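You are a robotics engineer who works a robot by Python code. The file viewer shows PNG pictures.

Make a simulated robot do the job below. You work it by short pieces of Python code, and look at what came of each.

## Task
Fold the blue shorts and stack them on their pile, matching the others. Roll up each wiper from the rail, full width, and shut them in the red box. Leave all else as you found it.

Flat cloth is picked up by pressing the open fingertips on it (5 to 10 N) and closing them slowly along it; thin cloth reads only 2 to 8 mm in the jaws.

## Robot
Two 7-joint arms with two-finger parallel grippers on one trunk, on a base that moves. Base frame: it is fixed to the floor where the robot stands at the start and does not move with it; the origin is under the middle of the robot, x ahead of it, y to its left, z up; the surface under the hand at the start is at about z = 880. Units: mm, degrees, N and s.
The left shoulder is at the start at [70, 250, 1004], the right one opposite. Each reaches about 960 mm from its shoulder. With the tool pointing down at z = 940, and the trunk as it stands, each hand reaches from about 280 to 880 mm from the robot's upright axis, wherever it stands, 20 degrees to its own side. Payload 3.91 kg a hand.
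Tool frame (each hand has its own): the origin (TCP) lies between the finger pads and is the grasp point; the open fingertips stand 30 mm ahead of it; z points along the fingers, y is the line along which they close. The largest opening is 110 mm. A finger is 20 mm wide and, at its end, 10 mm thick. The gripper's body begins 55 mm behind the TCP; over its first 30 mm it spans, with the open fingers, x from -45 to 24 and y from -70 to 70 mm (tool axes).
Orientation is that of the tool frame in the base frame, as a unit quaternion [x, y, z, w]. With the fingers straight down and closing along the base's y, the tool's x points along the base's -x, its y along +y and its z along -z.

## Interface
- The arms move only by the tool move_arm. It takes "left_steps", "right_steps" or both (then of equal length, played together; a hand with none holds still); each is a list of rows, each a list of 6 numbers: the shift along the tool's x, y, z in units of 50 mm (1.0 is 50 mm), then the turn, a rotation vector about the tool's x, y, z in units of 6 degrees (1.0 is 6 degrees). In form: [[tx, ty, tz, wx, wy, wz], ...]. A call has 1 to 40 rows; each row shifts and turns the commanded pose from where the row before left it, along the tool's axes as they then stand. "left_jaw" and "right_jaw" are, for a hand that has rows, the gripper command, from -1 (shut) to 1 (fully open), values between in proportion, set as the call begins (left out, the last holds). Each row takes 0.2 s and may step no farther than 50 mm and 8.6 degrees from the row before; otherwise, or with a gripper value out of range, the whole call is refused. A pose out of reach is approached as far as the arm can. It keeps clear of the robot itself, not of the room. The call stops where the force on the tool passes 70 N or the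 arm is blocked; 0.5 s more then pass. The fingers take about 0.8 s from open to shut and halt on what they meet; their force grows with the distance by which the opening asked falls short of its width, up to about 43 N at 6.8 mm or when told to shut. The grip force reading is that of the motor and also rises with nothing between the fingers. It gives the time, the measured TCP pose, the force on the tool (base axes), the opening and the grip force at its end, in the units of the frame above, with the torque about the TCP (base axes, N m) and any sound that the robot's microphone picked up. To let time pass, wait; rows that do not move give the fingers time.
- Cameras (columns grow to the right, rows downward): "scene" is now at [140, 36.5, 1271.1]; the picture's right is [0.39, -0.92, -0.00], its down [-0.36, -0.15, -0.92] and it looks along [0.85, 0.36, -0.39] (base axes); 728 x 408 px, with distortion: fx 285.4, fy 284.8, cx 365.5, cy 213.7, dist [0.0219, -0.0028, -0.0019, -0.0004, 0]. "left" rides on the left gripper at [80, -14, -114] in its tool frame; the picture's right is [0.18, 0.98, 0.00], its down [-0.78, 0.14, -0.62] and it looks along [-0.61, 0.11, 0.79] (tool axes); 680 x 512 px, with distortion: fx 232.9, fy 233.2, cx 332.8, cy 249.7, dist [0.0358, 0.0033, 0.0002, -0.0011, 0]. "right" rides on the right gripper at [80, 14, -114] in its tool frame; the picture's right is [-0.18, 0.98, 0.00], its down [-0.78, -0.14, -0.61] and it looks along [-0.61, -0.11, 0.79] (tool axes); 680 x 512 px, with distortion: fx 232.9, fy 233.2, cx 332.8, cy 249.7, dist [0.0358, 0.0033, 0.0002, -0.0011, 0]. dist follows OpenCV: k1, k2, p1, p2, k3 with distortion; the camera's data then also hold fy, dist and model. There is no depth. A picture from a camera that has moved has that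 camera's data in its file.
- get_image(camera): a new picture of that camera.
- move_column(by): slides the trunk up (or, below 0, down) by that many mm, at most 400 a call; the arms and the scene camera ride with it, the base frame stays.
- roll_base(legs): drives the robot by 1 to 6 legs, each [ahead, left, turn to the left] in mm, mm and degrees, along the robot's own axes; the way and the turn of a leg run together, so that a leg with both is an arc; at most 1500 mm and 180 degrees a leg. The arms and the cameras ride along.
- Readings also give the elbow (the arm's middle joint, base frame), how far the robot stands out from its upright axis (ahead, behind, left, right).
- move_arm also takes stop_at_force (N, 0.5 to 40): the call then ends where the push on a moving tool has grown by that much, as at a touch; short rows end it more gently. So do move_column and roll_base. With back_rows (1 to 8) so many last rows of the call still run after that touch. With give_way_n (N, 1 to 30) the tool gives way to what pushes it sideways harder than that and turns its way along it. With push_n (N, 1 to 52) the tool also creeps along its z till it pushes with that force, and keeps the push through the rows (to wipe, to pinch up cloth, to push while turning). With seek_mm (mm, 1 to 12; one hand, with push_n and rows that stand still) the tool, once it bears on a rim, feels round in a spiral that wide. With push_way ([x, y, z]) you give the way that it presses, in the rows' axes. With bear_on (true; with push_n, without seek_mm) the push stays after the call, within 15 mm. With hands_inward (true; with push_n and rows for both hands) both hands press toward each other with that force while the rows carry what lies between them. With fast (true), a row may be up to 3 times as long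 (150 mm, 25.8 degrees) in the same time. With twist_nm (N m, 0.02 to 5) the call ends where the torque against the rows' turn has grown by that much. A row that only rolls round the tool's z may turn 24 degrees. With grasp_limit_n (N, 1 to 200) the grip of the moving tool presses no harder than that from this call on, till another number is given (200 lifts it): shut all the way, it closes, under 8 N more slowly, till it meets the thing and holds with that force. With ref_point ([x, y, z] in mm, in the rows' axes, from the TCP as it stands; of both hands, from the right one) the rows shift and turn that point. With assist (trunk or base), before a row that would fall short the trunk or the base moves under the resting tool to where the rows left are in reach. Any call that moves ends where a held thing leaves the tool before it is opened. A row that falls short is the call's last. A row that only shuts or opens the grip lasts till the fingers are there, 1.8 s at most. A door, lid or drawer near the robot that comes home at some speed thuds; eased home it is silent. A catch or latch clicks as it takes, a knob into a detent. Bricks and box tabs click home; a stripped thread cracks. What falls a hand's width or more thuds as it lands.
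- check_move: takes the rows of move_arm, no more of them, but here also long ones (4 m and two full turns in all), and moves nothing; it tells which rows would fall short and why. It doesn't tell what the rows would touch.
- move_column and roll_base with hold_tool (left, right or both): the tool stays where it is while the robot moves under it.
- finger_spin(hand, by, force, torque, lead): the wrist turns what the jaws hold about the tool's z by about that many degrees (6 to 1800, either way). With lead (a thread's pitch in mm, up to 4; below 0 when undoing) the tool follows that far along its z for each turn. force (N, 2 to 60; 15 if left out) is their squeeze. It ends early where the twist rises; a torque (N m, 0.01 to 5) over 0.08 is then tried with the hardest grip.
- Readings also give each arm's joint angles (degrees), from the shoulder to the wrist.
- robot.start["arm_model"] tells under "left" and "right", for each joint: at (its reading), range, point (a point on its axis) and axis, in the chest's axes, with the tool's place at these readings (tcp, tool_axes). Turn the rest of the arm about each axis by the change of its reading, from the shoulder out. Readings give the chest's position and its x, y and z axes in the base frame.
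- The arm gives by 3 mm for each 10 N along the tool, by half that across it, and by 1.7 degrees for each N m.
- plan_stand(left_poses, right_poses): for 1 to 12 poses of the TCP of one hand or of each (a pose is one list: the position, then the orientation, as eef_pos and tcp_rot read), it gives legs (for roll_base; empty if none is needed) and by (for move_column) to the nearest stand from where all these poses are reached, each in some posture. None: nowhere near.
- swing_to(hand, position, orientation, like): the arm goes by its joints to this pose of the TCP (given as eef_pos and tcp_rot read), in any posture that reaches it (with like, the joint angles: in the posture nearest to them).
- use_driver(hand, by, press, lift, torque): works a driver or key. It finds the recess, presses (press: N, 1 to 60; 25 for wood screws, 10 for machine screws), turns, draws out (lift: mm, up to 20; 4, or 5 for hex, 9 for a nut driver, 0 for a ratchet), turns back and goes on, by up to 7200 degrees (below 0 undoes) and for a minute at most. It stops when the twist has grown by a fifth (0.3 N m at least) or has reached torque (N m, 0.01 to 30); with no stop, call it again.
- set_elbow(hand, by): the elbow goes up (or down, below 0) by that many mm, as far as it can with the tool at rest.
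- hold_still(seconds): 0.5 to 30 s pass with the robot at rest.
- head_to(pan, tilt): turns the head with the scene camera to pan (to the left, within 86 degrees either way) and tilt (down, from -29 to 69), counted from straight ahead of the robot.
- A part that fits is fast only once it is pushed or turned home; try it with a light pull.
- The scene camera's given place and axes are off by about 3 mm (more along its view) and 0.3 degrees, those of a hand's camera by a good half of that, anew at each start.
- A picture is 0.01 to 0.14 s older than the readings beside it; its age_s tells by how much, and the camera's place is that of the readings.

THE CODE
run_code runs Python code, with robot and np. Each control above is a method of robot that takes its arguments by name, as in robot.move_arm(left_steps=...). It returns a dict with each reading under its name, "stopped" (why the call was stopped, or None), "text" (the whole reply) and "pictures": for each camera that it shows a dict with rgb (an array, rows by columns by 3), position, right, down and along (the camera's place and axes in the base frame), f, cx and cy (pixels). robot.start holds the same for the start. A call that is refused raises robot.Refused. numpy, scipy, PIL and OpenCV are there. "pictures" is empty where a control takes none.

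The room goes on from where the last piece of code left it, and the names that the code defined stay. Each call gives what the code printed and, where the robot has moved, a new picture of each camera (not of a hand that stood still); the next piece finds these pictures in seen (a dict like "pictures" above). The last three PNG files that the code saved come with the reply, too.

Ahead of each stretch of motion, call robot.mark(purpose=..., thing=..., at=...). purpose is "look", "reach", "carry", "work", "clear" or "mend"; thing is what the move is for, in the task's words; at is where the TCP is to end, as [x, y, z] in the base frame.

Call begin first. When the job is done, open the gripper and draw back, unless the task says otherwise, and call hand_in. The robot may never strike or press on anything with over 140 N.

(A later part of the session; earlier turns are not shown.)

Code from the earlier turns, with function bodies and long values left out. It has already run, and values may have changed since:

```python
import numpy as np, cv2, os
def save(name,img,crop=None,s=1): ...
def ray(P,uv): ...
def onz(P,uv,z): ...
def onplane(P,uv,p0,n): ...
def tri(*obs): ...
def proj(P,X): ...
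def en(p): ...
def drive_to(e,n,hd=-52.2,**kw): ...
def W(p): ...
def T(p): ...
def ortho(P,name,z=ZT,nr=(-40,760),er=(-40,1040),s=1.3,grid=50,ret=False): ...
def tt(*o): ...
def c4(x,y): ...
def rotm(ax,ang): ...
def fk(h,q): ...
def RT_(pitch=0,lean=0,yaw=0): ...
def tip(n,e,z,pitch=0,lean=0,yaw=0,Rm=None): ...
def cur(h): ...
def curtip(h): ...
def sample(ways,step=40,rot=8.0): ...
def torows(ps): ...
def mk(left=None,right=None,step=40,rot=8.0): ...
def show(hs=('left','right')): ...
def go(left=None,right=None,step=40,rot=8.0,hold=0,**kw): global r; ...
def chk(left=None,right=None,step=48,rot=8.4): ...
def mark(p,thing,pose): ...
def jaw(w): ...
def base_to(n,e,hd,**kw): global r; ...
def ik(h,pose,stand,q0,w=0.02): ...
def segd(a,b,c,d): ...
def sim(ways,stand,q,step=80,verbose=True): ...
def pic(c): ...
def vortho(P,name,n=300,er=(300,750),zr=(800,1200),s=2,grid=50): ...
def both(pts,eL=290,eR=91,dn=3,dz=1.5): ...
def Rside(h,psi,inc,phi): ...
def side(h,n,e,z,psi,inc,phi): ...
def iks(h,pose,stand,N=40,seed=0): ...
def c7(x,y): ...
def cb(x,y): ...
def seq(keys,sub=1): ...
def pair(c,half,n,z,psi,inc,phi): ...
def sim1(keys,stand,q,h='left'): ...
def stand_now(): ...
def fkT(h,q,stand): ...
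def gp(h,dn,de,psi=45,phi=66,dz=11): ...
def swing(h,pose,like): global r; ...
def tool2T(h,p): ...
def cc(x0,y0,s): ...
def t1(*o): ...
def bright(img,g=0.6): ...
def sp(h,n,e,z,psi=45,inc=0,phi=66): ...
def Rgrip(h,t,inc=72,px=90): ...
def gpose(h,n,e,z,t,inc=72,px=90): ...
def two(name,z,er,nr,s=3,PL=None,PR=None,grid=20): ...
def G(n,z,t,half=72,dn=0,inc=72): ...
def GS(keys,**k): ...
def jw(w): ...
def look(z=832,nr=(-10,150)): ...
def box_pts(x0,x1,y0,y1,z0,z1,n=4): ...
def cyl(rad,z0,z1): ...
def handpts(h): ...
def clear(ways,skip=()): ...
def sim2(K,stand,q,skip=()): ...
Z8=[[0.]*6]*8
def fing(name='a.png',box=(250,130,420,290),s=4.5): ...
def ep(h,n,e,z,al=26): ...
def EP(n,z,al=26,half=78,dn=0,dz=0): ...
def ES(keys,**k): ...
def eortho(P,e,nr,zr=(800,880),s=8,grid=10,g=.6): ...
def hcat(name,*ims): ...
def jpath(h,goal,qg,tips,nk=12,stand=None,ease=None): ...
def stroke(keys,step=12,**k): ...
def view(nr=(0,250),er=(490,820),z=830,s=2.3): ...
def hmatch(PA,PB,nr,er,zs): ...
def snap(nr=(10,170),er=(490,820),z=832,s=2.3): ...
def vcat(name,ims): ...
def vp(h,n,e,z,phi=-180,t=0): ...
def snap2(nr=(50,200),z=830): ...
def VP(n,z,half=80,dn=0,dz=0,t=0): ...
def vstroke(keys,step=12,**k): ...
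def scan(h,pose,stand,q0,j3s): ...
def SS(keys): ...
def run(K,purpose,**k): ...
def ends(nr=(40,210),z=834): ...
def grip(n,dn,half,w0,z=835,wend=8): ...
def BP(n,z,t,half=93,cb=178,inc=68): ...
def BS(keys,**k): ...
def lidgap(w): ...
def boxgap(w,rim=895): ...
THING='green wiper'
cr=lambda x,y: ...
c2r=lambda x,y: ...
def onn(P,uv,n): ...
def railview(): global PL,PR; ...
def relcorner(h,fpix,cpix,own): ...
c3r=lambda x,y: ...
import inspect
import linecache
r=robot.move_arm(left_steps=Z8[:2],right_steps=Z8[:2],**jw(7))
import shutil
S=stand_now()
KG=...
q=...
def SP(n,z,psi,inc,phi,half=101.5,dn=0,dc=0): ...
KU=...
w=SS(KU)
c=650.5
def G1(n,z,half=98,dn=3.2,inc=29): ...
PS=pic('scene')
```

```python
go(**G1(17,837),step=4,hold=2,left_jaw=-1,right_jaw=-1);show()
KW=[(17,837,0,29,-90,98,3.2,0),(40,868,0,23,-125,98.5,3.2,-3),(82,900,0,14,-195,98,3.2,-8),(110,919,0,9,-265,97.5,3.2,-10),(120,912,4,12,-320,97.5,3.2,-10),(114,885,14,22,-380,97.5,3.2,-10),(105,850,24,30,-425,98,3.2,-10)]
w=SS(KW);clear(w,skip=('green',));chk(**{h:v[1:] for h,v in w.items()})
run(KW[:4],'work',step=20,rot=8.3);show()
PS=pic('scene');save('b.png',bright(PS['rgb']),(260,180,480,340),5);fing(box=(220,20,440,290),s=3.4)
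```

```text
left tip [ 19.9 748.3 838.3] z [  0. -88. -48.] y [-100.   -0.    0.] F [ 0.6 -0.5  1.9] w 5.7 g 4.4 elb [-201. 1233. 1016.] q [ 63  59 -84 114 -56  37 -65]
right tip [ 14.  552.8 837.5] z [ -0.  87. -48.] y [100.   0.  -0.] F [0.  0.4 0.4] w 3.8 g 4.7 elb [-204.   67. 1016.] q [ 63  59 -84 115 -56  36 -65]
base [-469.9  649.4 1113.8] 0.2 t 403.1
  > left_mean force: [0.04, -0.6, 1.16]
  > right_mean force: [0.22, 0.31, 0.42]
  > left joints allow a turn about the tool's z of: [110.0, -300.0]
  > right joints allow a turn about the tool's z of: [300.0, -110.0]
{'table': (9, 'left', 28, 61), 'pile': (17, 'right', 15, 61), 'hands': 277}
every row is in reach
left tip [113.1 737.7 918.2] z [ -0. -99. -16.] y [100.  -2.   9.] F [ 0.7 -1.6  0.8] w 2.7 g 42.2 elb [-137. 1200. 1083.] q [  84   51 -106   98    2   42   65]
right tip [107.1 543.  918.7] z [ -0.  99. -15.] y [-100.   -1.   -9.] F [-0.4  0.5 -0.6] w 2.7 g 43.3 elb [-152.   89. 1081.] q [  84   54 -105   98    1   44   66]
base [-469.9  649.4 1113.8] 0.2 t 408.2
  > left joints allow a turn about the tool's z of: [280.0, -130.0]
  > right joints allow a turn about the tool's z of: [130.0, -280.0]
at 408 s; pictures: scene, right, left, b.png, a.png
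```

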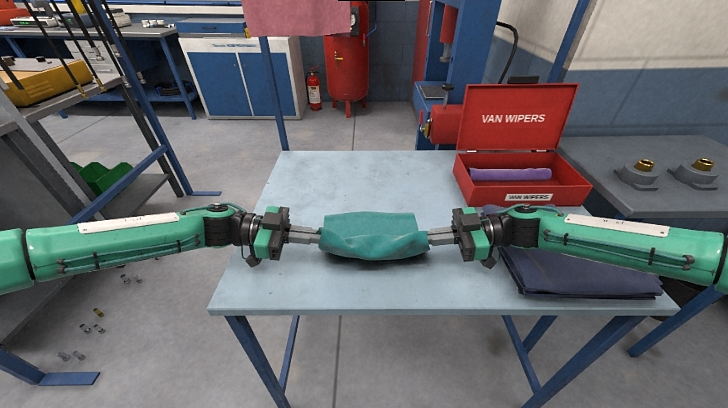

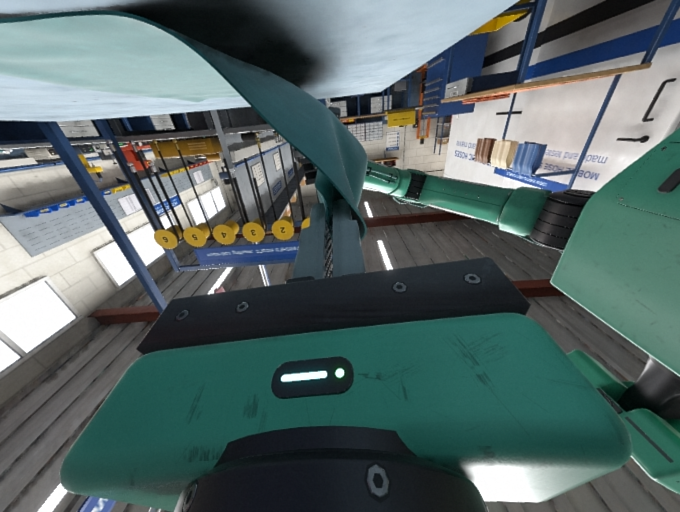

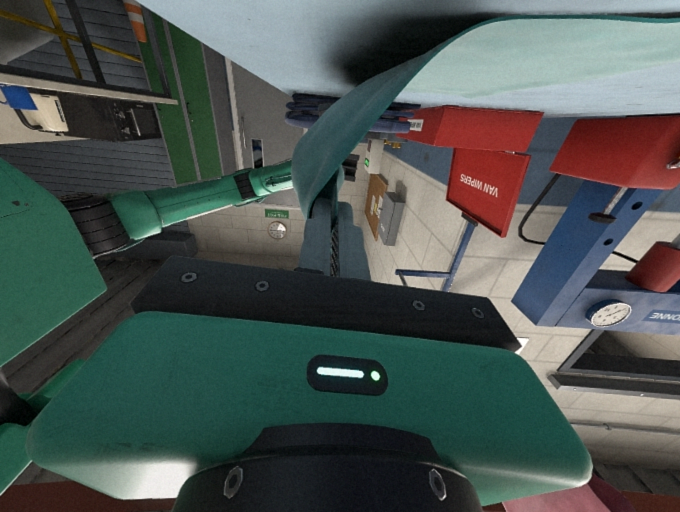

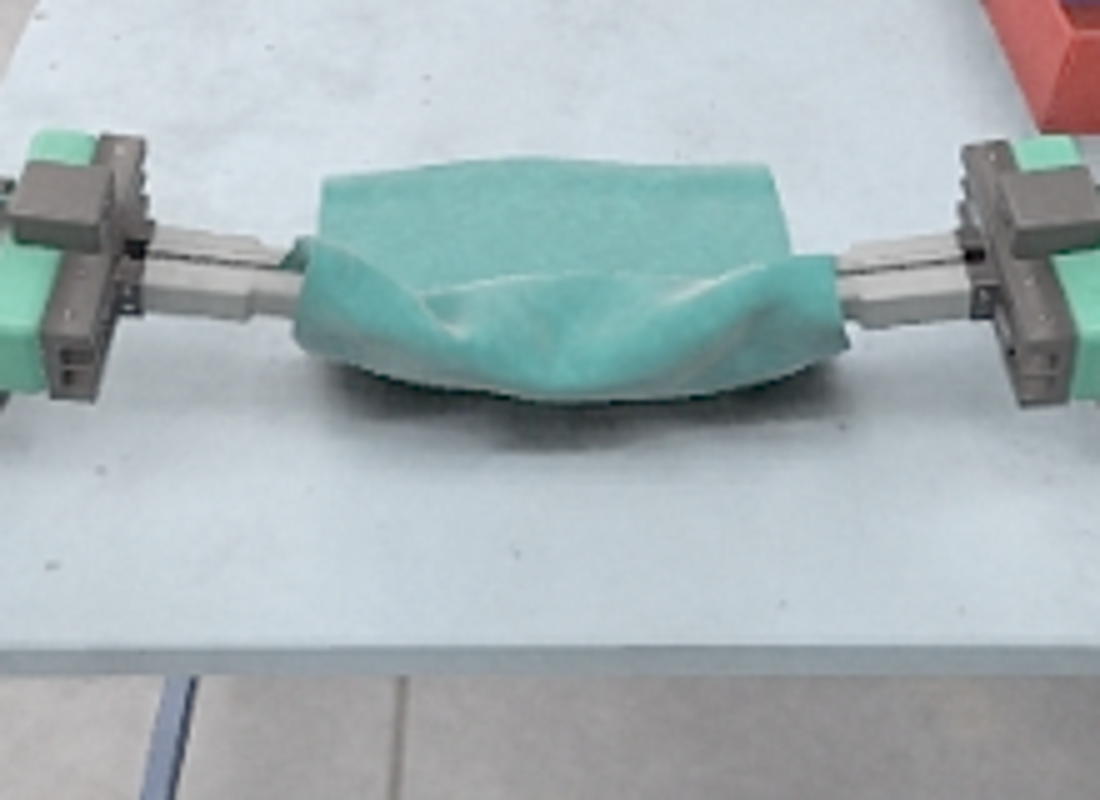

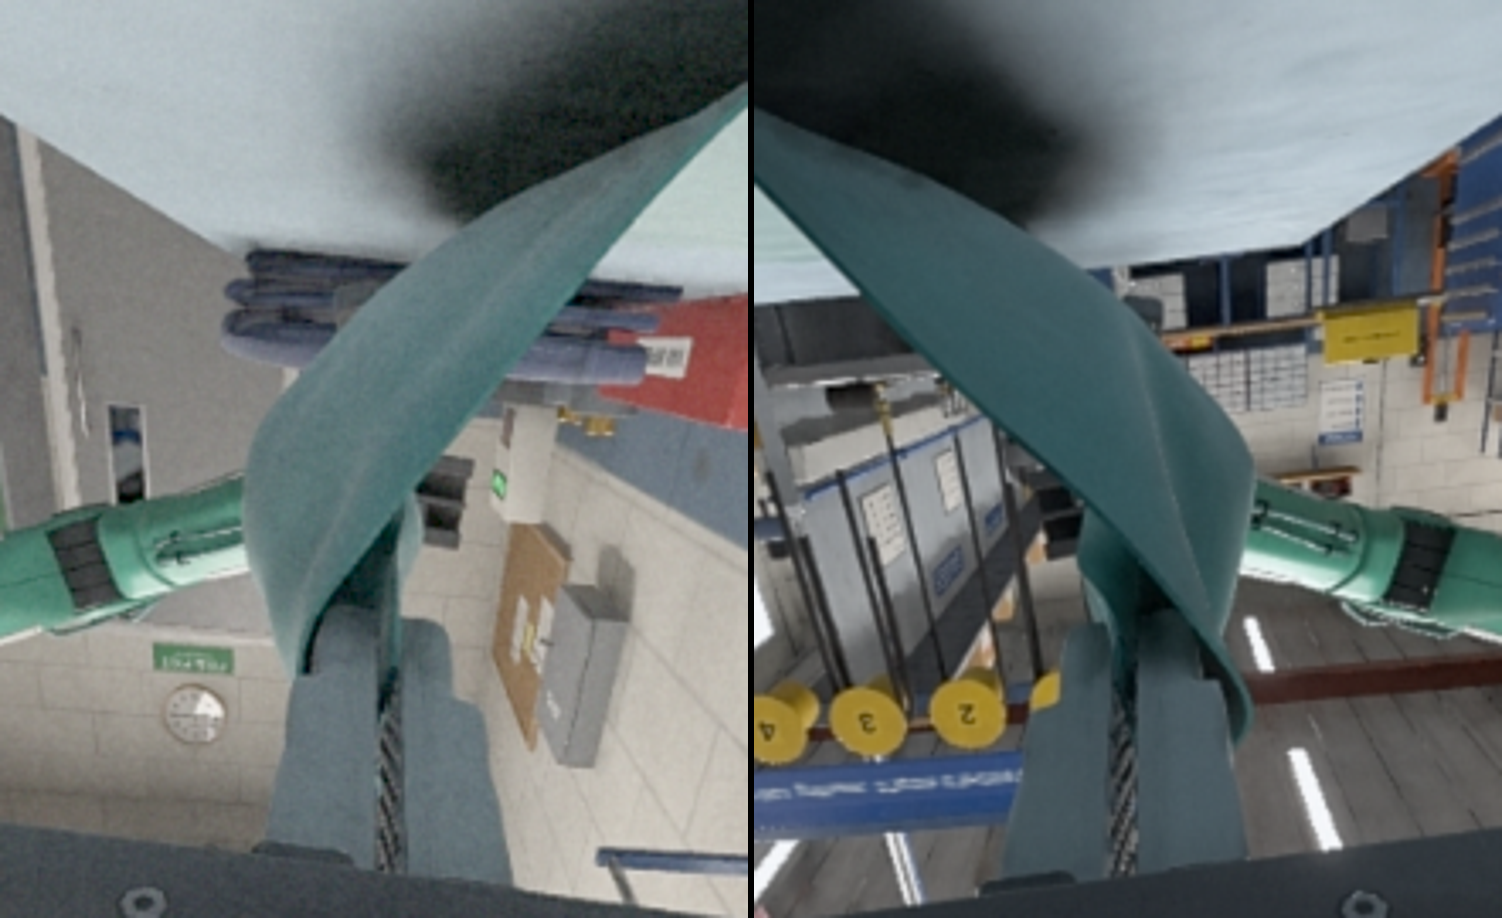

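```python
show();print(KW,c,THING)
PS=pic('scene');vortho(PS,'v.png',n=95,er=(480,800),zr=(810,970),s=4,grid=20)
```

```text
left tip [113.1 737.7 918.2] z [ -0. -99. -16.] y [100.  -2.   9.] F [ 0.7 -1.6  0.8] w 2.7 g 42.2 elb [-137. 1200. 1083.] q [  84   51 -106   98    2   42   65]
right tip [107.1 543.  918.7] z [ -0.  99. -15.] y [-100.   -1.   -9.] F [-0.4  0.5 -0.6] w 2.7 g 43.3 elb [-152.   89. 1081.] q [  84   54 -105   98    1   44   66]
base [-469.9  649.4 1113.8] 0.2 t 408.2
  > left joints allow a turn about the tool's z of: [280.0, -130.0]
  > right joints allow a turn about the tool's z of: [130.0, -280.0]
[(17, 837, 0, 29, -90, 98, 3.2, 0), (40, 868, 0, 23, -125, 98.5, 3.2, -3), (82, 900, 0, 14, -195, 98, 3.2, -8), (110, 919, 0, 9, -265, 97.5, 3.2, -10), (120, 912, 4, 12, -320, 97.5, 3.2, -10), (114, 885, 14, 22, -380, 97.5, 3.2, -10), (105, 850, 24, 30, -425, 98, 3.2, -10)] 650.5 green wiper
at 408 s; pictures: v.png
```

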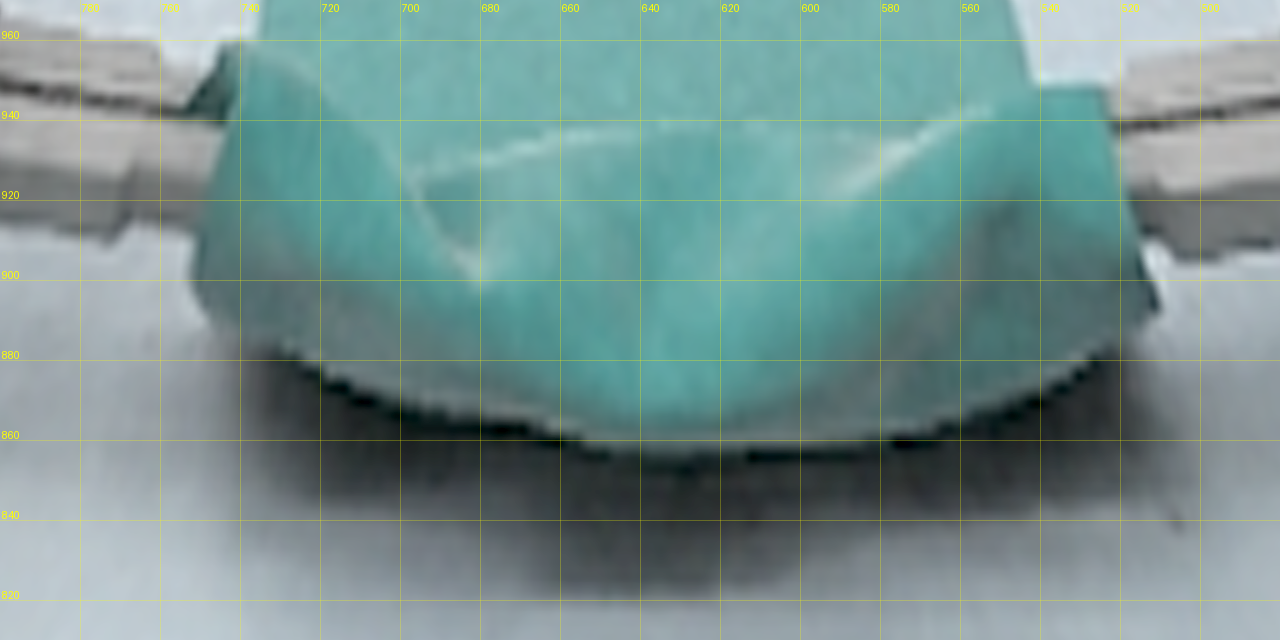

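```python
KW2=[KW[3],(118,914,4,11,-320,99.5,3.2,-11),(114,889,13,20,-378,100,3.2,-12)]
run(KW2,'work',step=20,rot=8.3);show()
PS=pic('scene');save('b.png',bright(PS['rgb']),(260,180,480,340),5);fing(box=(220,20,440,290),s=3.4)
```

```text
left tip [117.2 738.7 889. ] z [ 21. -91. -35.] y [-38.  25. -89.] F [ 0.9 -0.1  1.6] w 2.7 g 43.2 elb [-120. 1178. 1179.] q [ 106   46 -135  106   34   24  156]
right tip [111.  538.3 889.3] z [ 21.  92. -34.] y [37. 25. 89.] F [-0.6  0.6 -0.7] w 2.7 g 43.4 elb [-137.  107. 1181.] q [ 107   49 -137  107   31   26  156]
base [-469.9  649.4 1115.1] 0.2 t 411.6
  > left joints allow a turn about the tool's z of: [360.0, -30.0]
  > right joints allow a turn about the tool's z of: [20.0, -360.0]
at 412 s; pictures: scene, right, left, b.png, a.png
```

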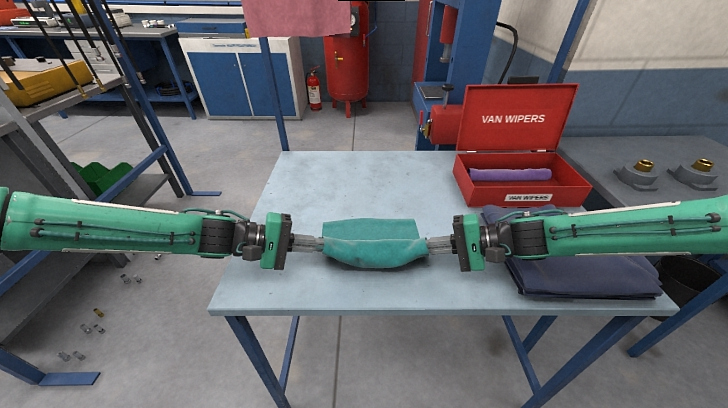

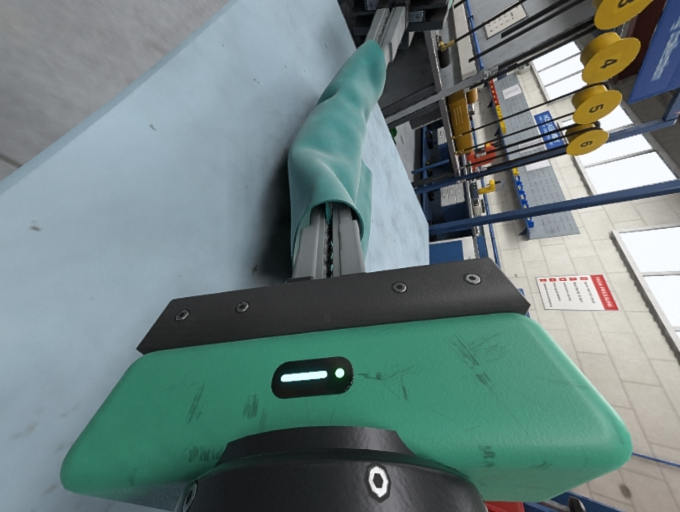

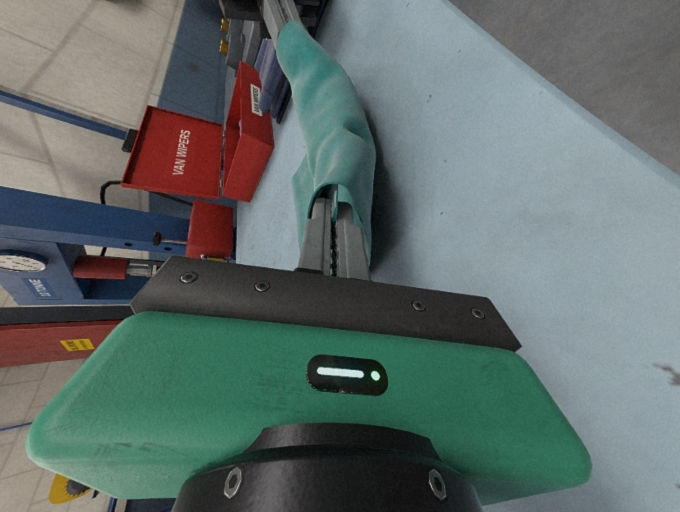

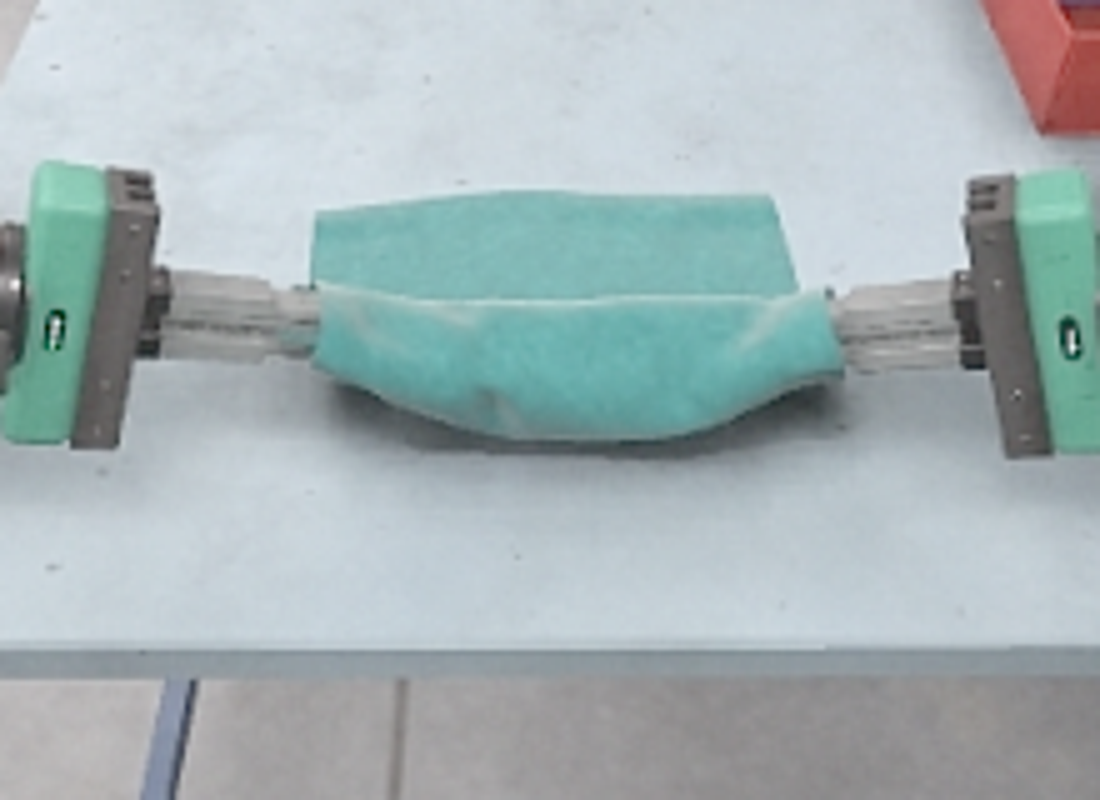

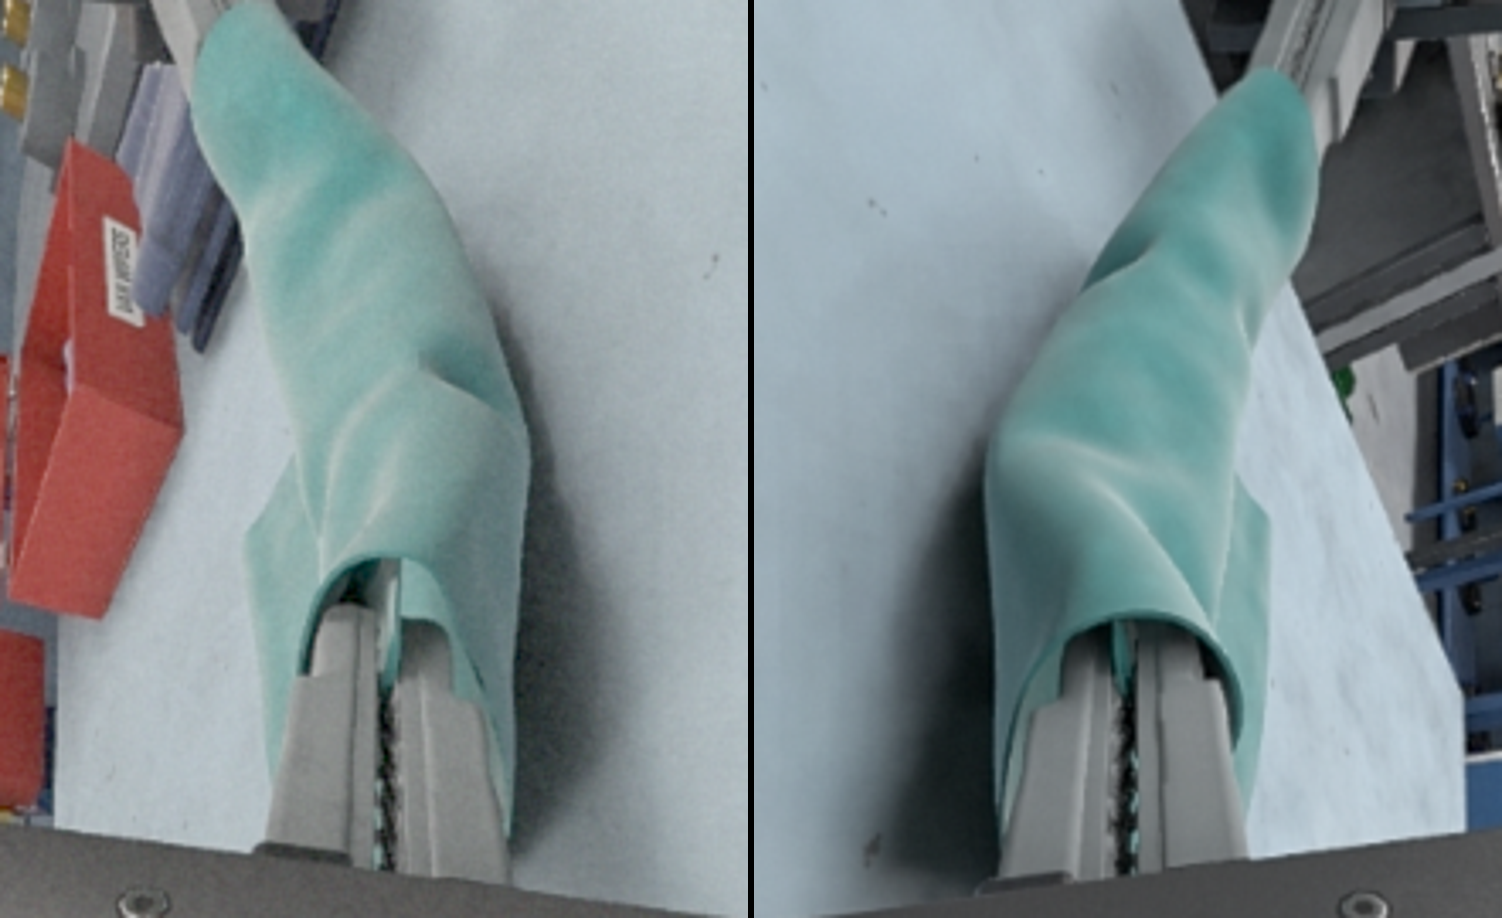

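```python
KW3=[KW2[-1],(107,866,20,26,-407,100.5,2,-12),(101,846,24,30,-425,101,1,-12)]
KR=[KW3[-1],(97,848,23,30,-419,116,1,-12),(93,856,25,30.5,-406,130,1,-11),(89,870,27,31,-394,144,1,-9)]
w=SS(KW3+KR[1:]);clear(w,skip=('green',));chk(**{h:v[1:] for h,v in w.items()})
run(KW3,'work',step=14,rot=8.3);show()
fing('u.png',box=(220,20,440,290),s=3.4)
mark('clear',THING,w['left'][-1])
r=robot.move_arm(left_steps=Z8[:1],right_steps=Z8[:1],**jw(10));print(r['left_grip_width'],r['right_grip_width'])
run(KR,'clear',step=15,rot=7);show()
PS=pic('scene');ortho(PS,'t.png',z=826,er=(480,830),nr=(20,320),s=2.8,grid=20);fing(box=(200,60,460,300),s=3)
```

```text
{'table': (19, 'right', 10, 16), 'pile': (22, 'right', 11, 16), 'hands': 289}
every row is in reach
left tip [102.5 739.6 845.9] z [ 36. -79. -50.] y [-91. -18. -37.] F [ 1.  -0.9  1.9] w 2.7 g 43.2 elb [-129. 1192. 1151.] q [ 100   49 -129  115   71    1  166]
right tip [ 99.  538.3 846.2] z [ 35.  79. -50.] y [ 92. -17.  36.] F [-0.3  2.2 -0.6] w 2.7 g 43.1 elb [-132.  113. 1185.] q [ 108   48 -140  115   66    8  173]
base [-469.9  649.4 1113.3] 0.2 t 413.7
  > left joints allow a turn about the tool's z of: [360.0, -100.0]
  > right joints allow a turn about the tool's z of: [10.0, -360.0]
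9.2 9.7
left tip [ 89.9 785.4 870.2] z [ 39. -76. -52.] y [-69.  13. -71.] F [0.8 0.4 1.5] w 9.2 g 0.1 elb [-164. 1213. 1192.] q [ 112   53 -139  119   56    3  153]
right tip [ 88.8 497.7 869.7] z [ 38.  77. -51.] y [69. 13. 71.] F [-0.4  0.4 -0.8] w 9.7 g 0.1 elb [-170.   87. 1206.] q [ 116   53 -145  118   51    7  158]
base [-469.9  649.4 1113.3] 0.2 t 415.8
  > left joints allow a turn about the tool's z of: [360.0, -40.0]
  > right joints allow a turn about the tool's z of: [20.0, -360.0]
at 416 s; pictures: scene, right, left, u.png, t.png, a.png
```

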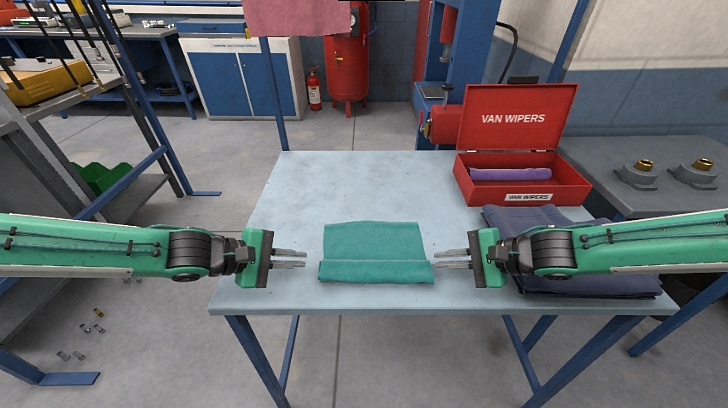

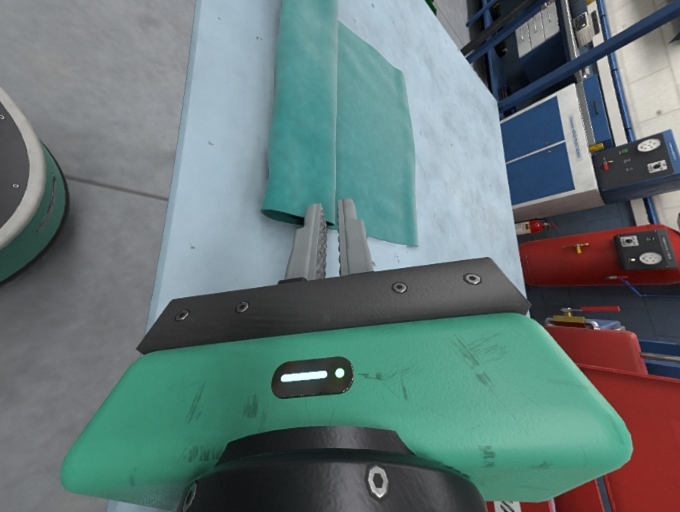

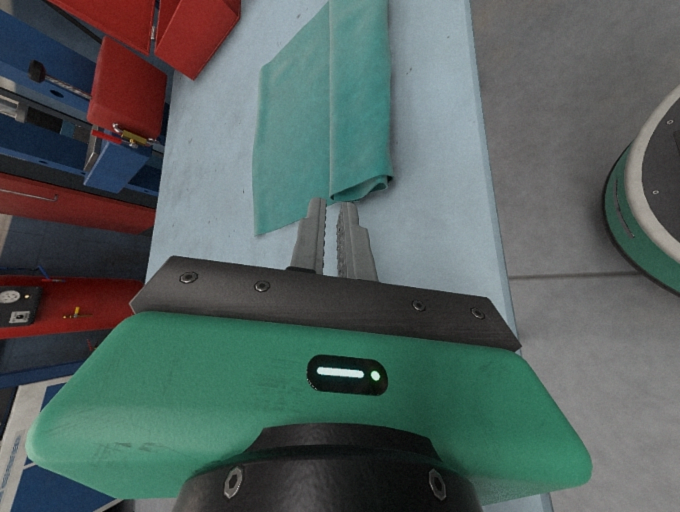

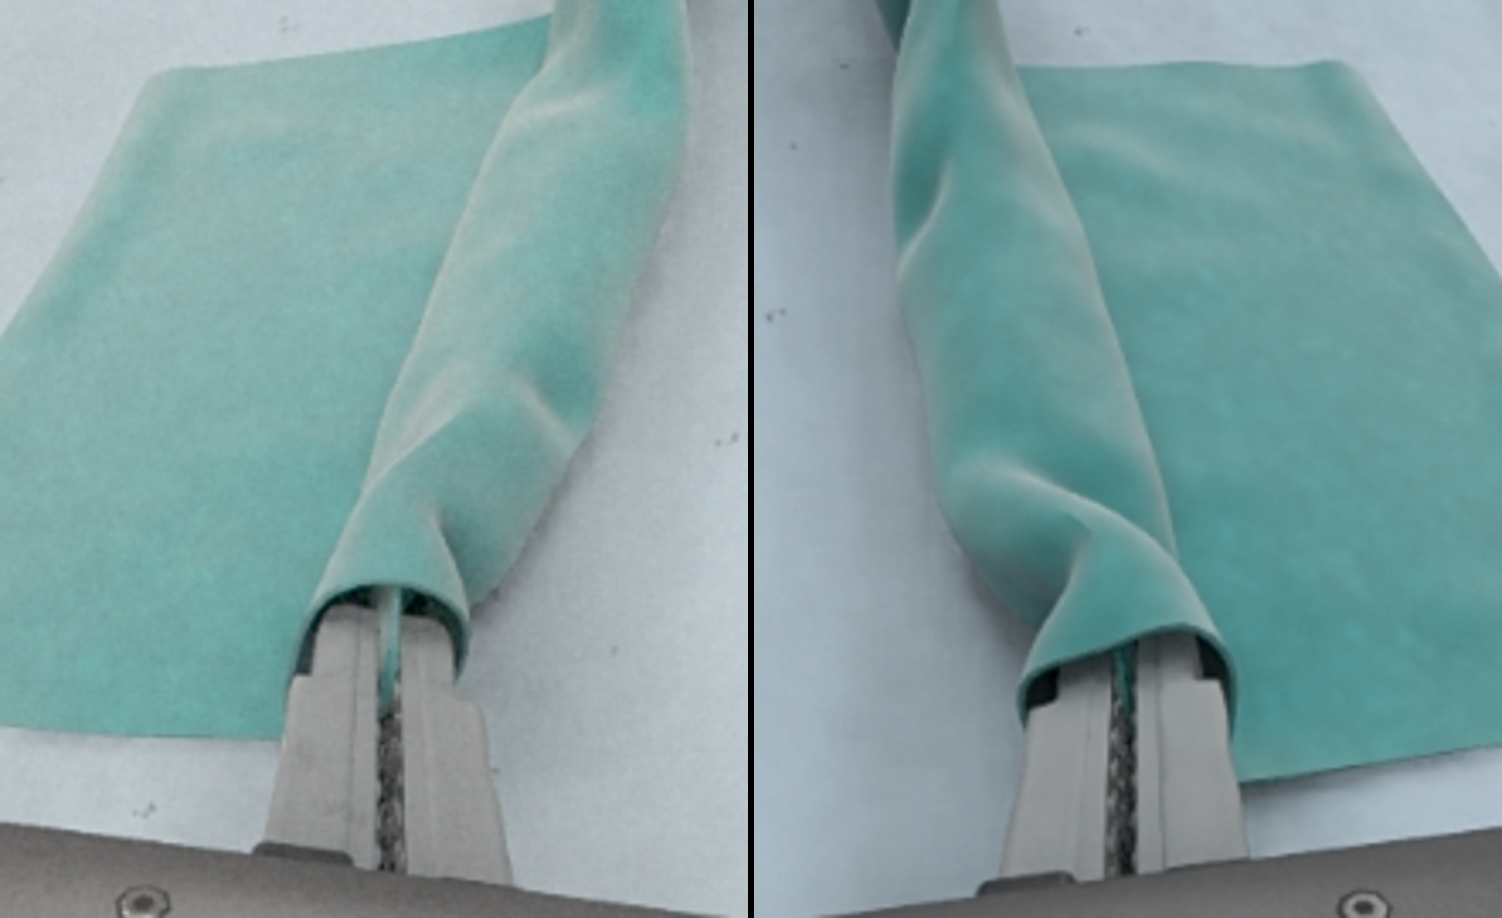

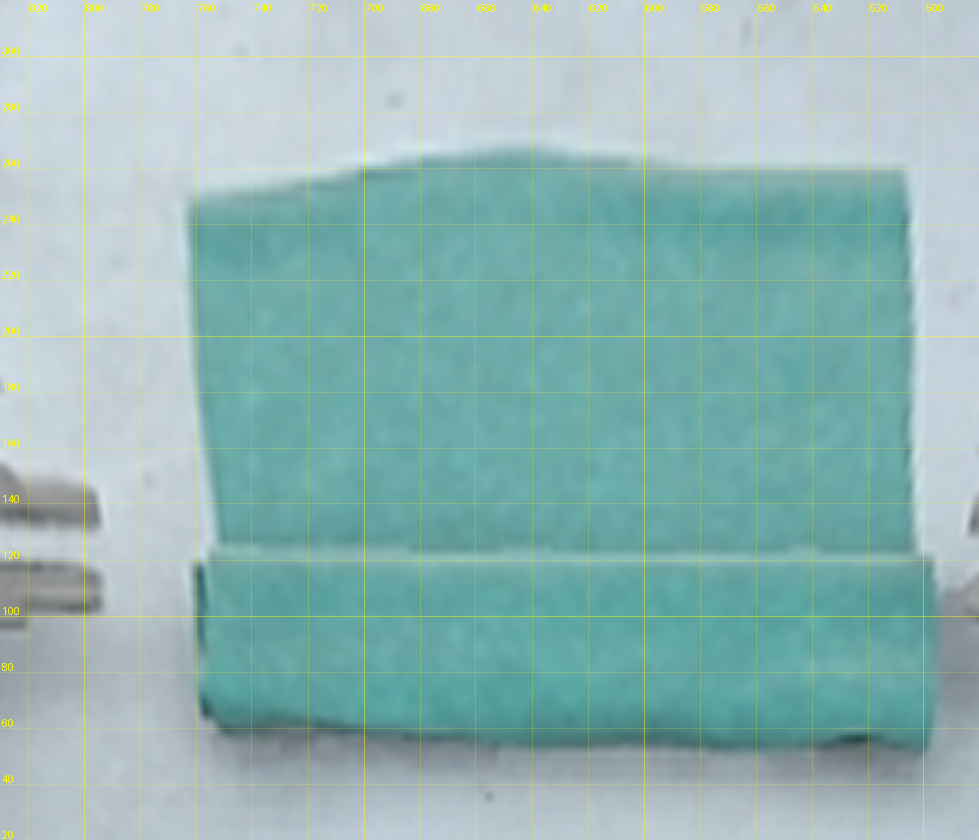

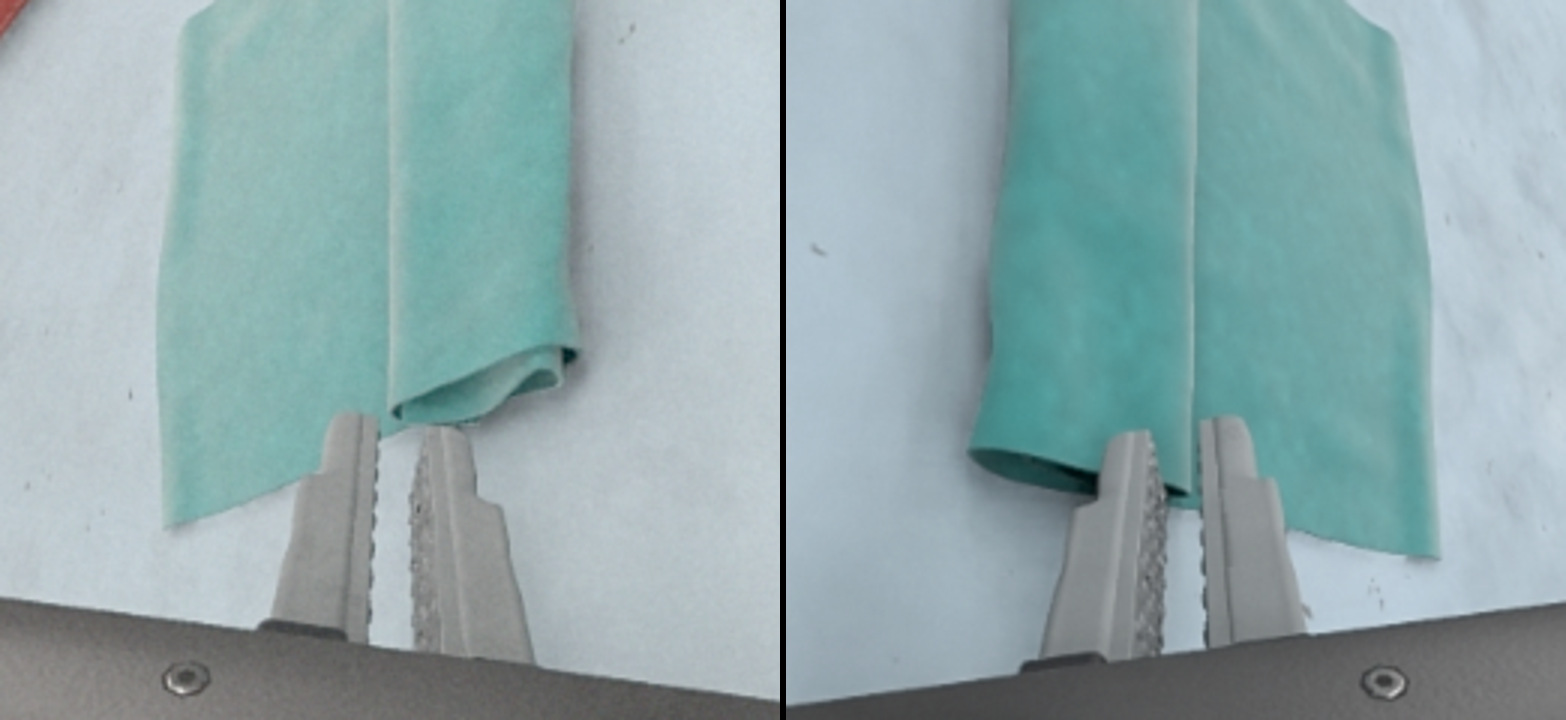

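```python
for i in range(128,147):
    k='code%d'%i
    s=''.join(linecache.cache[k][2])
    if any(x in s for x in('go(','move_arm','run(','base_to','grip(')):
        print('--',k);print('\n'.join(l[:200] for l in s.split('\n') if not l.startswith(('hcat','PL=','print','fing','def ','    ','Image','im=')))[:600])
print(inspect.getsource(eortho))
PL=pic('left');PR=pic('right')
hcat('t.png',eortho(PL,757,(40,150),(805,870)),eortho(PR,503,(40,150),(805,870)))
```

```text
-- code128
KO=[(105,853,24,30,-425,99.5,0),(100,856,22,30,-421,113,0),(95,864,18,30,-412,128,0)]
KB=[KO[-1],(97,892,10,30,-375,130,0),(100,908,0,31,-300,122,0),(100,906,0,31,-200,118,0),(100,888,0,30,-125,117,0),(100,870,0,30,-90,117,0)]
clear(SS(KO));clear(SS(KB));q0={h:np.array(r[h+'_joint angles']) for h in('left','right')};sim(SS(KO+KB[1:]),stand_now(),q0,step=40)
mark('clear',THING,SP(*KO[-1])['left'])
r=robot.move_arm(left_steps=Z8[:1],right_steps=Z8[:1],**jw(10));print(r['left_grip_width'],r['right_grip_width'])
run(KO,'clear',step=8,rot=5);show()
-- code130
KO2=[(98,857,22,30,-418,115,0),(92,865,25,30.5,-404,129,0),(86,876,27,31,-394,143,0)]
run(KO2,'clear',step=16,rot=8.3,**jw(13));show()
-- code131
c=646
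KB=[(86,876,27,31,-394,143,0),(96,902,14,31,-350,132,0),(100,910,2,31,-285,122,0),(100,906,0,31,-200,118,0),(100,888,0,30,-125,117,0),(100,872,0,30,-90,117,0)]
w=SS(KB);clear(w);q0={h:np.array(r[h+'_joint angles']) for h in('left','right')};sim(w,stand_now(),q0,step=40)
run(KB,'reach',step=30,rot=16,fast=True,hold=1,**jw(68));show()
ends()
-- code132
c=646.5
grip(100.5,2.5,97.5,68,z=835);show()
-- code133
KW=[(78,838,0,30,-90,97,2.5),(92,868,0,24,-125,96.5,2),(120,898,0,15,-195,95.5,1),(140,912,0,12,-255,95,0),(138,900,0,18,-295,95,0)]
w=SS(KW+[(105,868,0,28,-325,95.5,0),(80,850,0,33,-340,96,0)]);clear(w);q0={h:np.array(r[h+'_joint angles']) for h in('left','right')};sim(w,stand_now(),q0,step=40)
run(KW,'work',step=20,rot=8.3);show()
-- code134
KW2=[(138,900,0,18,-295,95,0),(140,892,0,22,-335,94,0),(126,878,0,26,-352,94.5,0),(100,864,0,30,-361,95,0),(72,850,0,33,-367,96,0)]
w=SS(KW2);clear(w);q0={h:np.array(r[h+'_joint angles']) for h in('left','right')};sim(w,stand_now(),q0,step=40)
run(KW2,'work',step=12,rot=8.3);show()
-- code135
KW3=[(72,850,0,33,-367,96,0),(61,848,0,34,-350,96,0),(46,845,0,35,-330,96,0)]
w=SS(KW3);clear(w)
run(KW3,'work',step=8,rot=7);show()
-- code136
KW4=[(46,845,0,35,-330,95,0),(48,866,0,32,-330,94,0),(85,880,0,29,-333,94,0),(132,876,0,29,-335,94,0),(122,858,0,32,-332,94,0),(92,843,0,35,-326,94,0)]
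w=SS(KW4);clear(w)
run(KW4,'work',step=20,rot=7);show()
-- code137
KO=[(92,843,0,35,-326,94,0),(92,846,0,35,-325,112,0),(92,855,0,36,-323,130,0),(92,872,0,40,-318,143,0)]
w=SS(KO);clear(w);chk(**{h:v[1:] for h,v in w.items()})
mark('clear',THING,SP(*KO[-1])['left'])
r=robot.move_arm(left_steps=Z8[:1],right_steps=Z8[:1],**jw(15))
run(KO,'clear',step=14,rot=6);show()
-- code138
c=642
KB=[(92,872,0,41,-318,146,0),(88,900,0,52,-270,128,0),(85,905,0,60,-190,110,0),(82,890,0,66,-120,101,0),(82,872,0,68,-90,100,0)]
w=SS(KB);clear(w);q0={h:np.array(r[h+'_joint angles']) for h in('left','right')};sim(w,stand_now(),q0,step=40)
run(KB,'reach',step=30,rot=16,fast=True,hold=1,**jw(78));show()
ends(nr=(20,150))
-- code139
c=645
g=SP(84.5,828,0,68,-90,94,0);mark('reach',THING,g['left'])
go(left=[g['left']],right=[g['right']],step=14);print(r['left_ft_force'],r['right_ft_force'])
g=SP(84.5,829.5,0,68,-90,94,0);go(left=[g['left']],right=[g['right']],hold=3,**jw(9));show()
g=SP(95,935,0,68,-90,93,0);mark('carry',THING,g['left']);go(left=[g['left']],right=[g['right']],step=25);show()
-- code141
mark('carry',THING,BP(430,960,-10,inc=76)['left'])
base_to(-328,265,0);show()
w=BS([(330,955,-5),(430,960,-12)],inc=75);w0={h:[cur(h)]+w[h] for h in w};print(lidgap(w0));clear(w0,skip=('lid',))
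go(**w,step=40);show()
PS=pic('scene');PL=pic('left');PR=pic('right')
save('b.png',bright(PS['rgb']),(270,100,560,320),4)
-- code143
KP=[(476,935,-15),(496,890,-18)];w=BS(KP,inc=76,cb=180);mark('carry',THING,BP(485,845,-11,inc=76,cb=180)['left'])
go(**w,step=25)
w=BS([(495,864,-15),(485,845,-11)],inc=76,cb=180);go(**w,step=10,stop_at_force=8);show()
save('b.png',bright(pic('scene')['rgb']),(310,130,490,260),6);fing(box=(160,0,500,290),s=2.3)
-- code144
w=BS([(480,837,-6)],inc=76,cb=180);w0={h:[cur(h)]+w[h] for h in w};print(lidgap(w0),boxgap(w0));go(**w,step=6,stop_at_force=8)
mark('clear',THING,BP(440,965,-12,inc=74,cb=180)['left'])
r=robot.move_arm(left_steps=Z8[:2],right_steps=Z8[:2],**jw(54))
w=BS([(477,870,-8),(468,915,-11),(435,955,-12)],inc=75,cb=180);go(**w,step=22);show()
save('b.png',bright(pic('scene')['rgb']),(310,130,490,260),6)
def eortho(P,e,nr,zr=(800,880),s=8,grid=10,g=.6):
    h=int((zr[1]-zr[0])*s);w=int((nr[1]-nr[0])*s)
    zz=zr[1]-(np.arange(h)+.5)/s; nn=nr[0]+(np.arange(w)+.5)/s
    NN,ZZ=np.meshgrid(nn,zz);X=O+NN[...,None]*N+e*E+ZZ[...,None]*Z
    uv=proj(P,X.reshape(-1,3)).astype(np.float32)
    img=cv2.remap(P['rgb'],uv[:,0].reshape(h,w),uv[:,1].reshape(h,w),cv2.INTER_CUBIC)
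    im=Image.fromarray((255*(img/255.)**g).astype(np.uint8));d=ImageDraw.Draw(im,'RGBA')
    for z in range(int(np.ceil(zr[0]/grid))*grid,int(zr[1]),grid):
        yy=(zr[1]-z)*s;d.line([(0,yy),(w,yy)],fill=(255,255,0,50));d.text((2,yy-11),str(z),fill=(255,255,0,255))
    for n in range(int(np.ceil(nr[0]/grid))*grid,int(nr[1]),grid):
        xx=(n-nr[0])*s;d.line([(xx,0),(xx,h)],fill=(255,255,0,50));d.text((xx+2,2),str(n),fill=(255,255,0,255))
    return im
at 416 s; pictures: t.png
```

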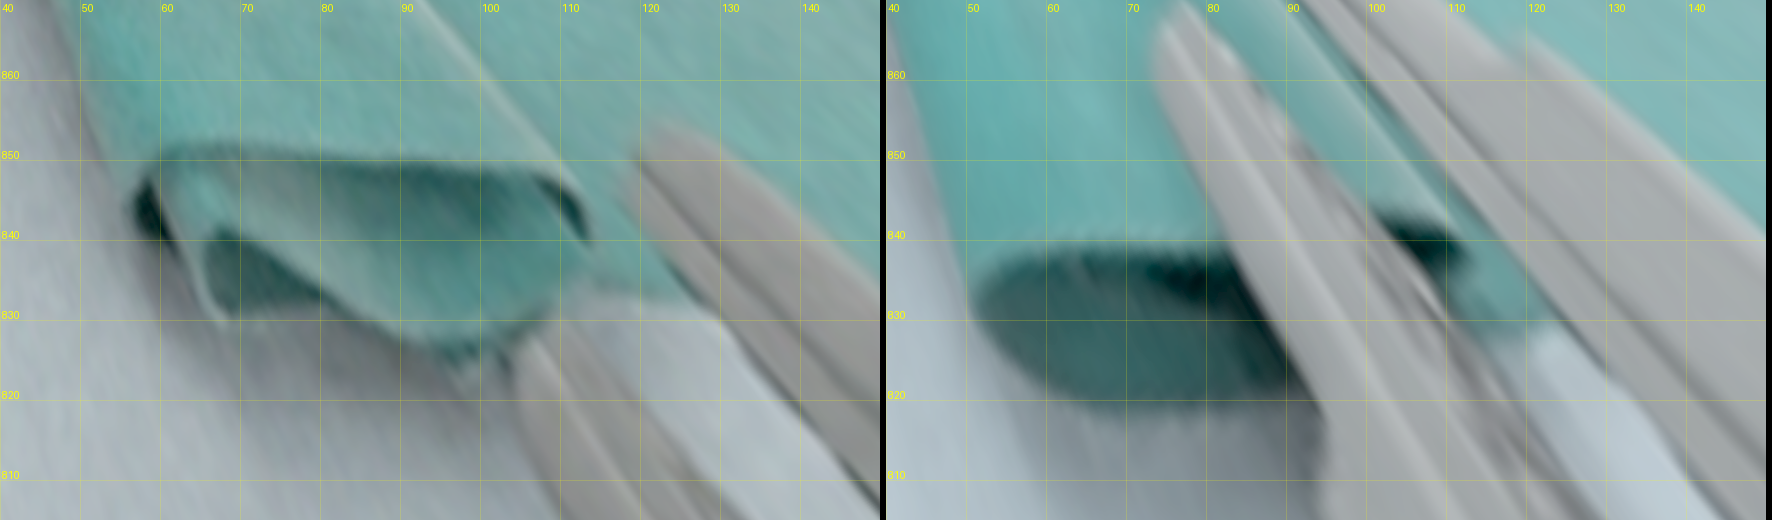

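```python
show()
c=640
for inc,psi,n_,z_ in[(30,24,101,852),(30,26,101,856),(30,28,101,856),(27,26,110,862),(33,26,101,856),(30,22,90,856)]:
    K=[(89,870,27,31,-394,144,1,1),(n_,z_+6,psi,inc,-420,110,0,0),(n_,z_,psi,inc,-450,100,0,0),(n_,z_,psi,inc,-505,100,0,0)]
    w=SS(K);print(inc,psi,n_,z_);chk(**{h:v[1:] for h,v in w.items()})
clear(w,skip=('green',))
```

```text
left tip [ 89.9 785.4 870.2] z [ 39. -76. -52.] y [-69.  13. -71.] F [0.8 0.4 1.5] w 9.2 g 0.1 elb [-164. 1213. 1192.] q [ 112   53 -139  119   56    3  153]
right tip [ 88.8 497.7 869.7] z [ 38.  77. -51.] y [69. 13. 71.] F [-0.4  0.4 -0.8] w 9.7 g 0.1 elb [-170.   87. 1206.] q [ 116   53 -145  118   51    7  158]
base [-469.9  649.4 1113.3] 0.2 t 415.8
  > left joints allow a turn about the tool's z of: [360.0, -40.0]
  > right joints allow a turn about the tool's z of: [20.0, -360.0]
30 24 101 852
left hand would fall short: row 7 (row 7: joint 3, 7 at its end (1 is at the shoulder); short by 1.0 mm and 6.0 degrees; another posture of the arm reaches the last pose; with assist the robot looks for a place from which the rows are in reach)
right hand would fall short: row 6, 7, 8 (row 6: joint 3, 7 at its end (1 is at the shoulder); short by 2.0 mm and 8.0 degrees; another posture of the arm reaches the last pose; with assist the robot looks for a place from which the rows are in reach)
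30 26 101 856
left hand would fall short: row 13, 14 (row 13: the arm would meet the robot's body; short by 0.0 mm and 4.0 degrees; another posture of the arm reaches the last pose; with assist the robot looks for a place from which the rows are in reach)
30 28 101 856
left hand would fall short: row 13, 14 (row 13: the arm would meet the robot's body; short by 0.0 mm and 5.0 degrees; another posture of the arm reaches the last pose; with assist the robot looks for a place from which the rows are in reach)
right hand would fall short: row 13, 14 (row 13: the arm would meet the robot's body; short by 0.0 mm and 3.0 degrees; another posture of the arm reaches the last pose; with assist the robot looks for a place from which the rows are in reach)
27 26 110 862
right hand would fall short: row 7, 8, 9 (row 7: joint 3, 7 at its end (1 is at the shoulder); short by 1.0 mm and 8.0 degrees; another posture of the arm reaches the last pose; with assist the robot looks for a place from which the rows are in reach)
33 26 101 856
left hand would fall short: row 13, 14 (row 13: the arm would meet the robot's body; short by 0.0 mm and 5.0 degrees; another posture of the arm reaches the last pose; with assist the robot looks for a place from which the rows are in reach)
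30 22 90 856
left hand would fall short: row 6, 7 (row 6: joint 3, 7 at its end (1 is at the shoulder); short by 1.0 mm and 4.0 degrees; another posture of the arm reaches the last pose; with assist the robot looks for a place from which the rows are in reach)
right hand would fall short: row 5, 7, 8, 9 (row 5: joint 3, 7 at its end (1 is at the shoulder); short by 2.0 mm and 8.0 degrees; another posture of the arm reaches the last pose; with assist the robot looks for a place from which the rows are in reach)
{'table': (17, 'right', 19, 20), 'pile': (28, 'right', 0, 20), 'hands': 246}
at 416 s; pictures: scene
```

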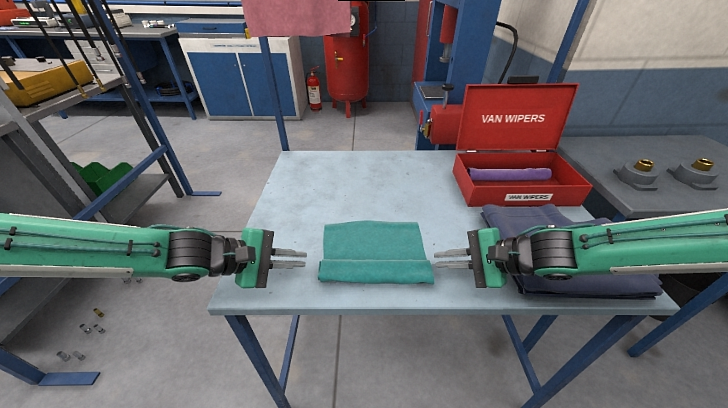

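```python
c=632
KU=[(89.3,870,27,31,-394,144,.5,9.5),(96,903,14,31,-350,132,1,10),(98,912,2,31,-285,120,1,9),(94,908,0,31,-200,114,2,6),(88,888,0,30,-125,108,2,2),(85,866,0,30,-90,104,2,0)]
w=SS(KU);clear(w,skip=('green',));chk(**{h:v[1:] for h,v in w.items()})
run(KU,'reach',step=40,rot=16,fast=True,hold=1,**jw(78));show()
ends(nr=(30,170),z=832)
```

```text
{'table': (32, 'left', 0, 56), 'pile': (20, 'right', 26, 56), 'hands': 292}
every row is in reach
left tip [ 87.3 735.5 865.7] z [  0. -87. -50.] y [-100.   -0.   -0.] F [ 0.6  0.1 -0.3] w 77.8 g 0.2 elb [-159. 1204. 1020.] q [ 68  52 -82 104 -54  43 -64]
right tip [ 82.1 528.6 866.2] z [  0.  87. -50.] y [100.  -0.   0.] F [-0.1 -0.  -0.2] w 77.8 g 0.1 elb [-183.   78. 1023.] q [ 66  56 -80 105 -51  46 -68]
base [-469.9  649.4 1114.3] 0.2 t 420.6
  > left joints allow a turn about the tool's z of: [120.0, -300.0]
  > right joints allow a turn about the tool's z of: [290.0, -110.0]
at 421 s; pictures: scene, right, left, t.png
```

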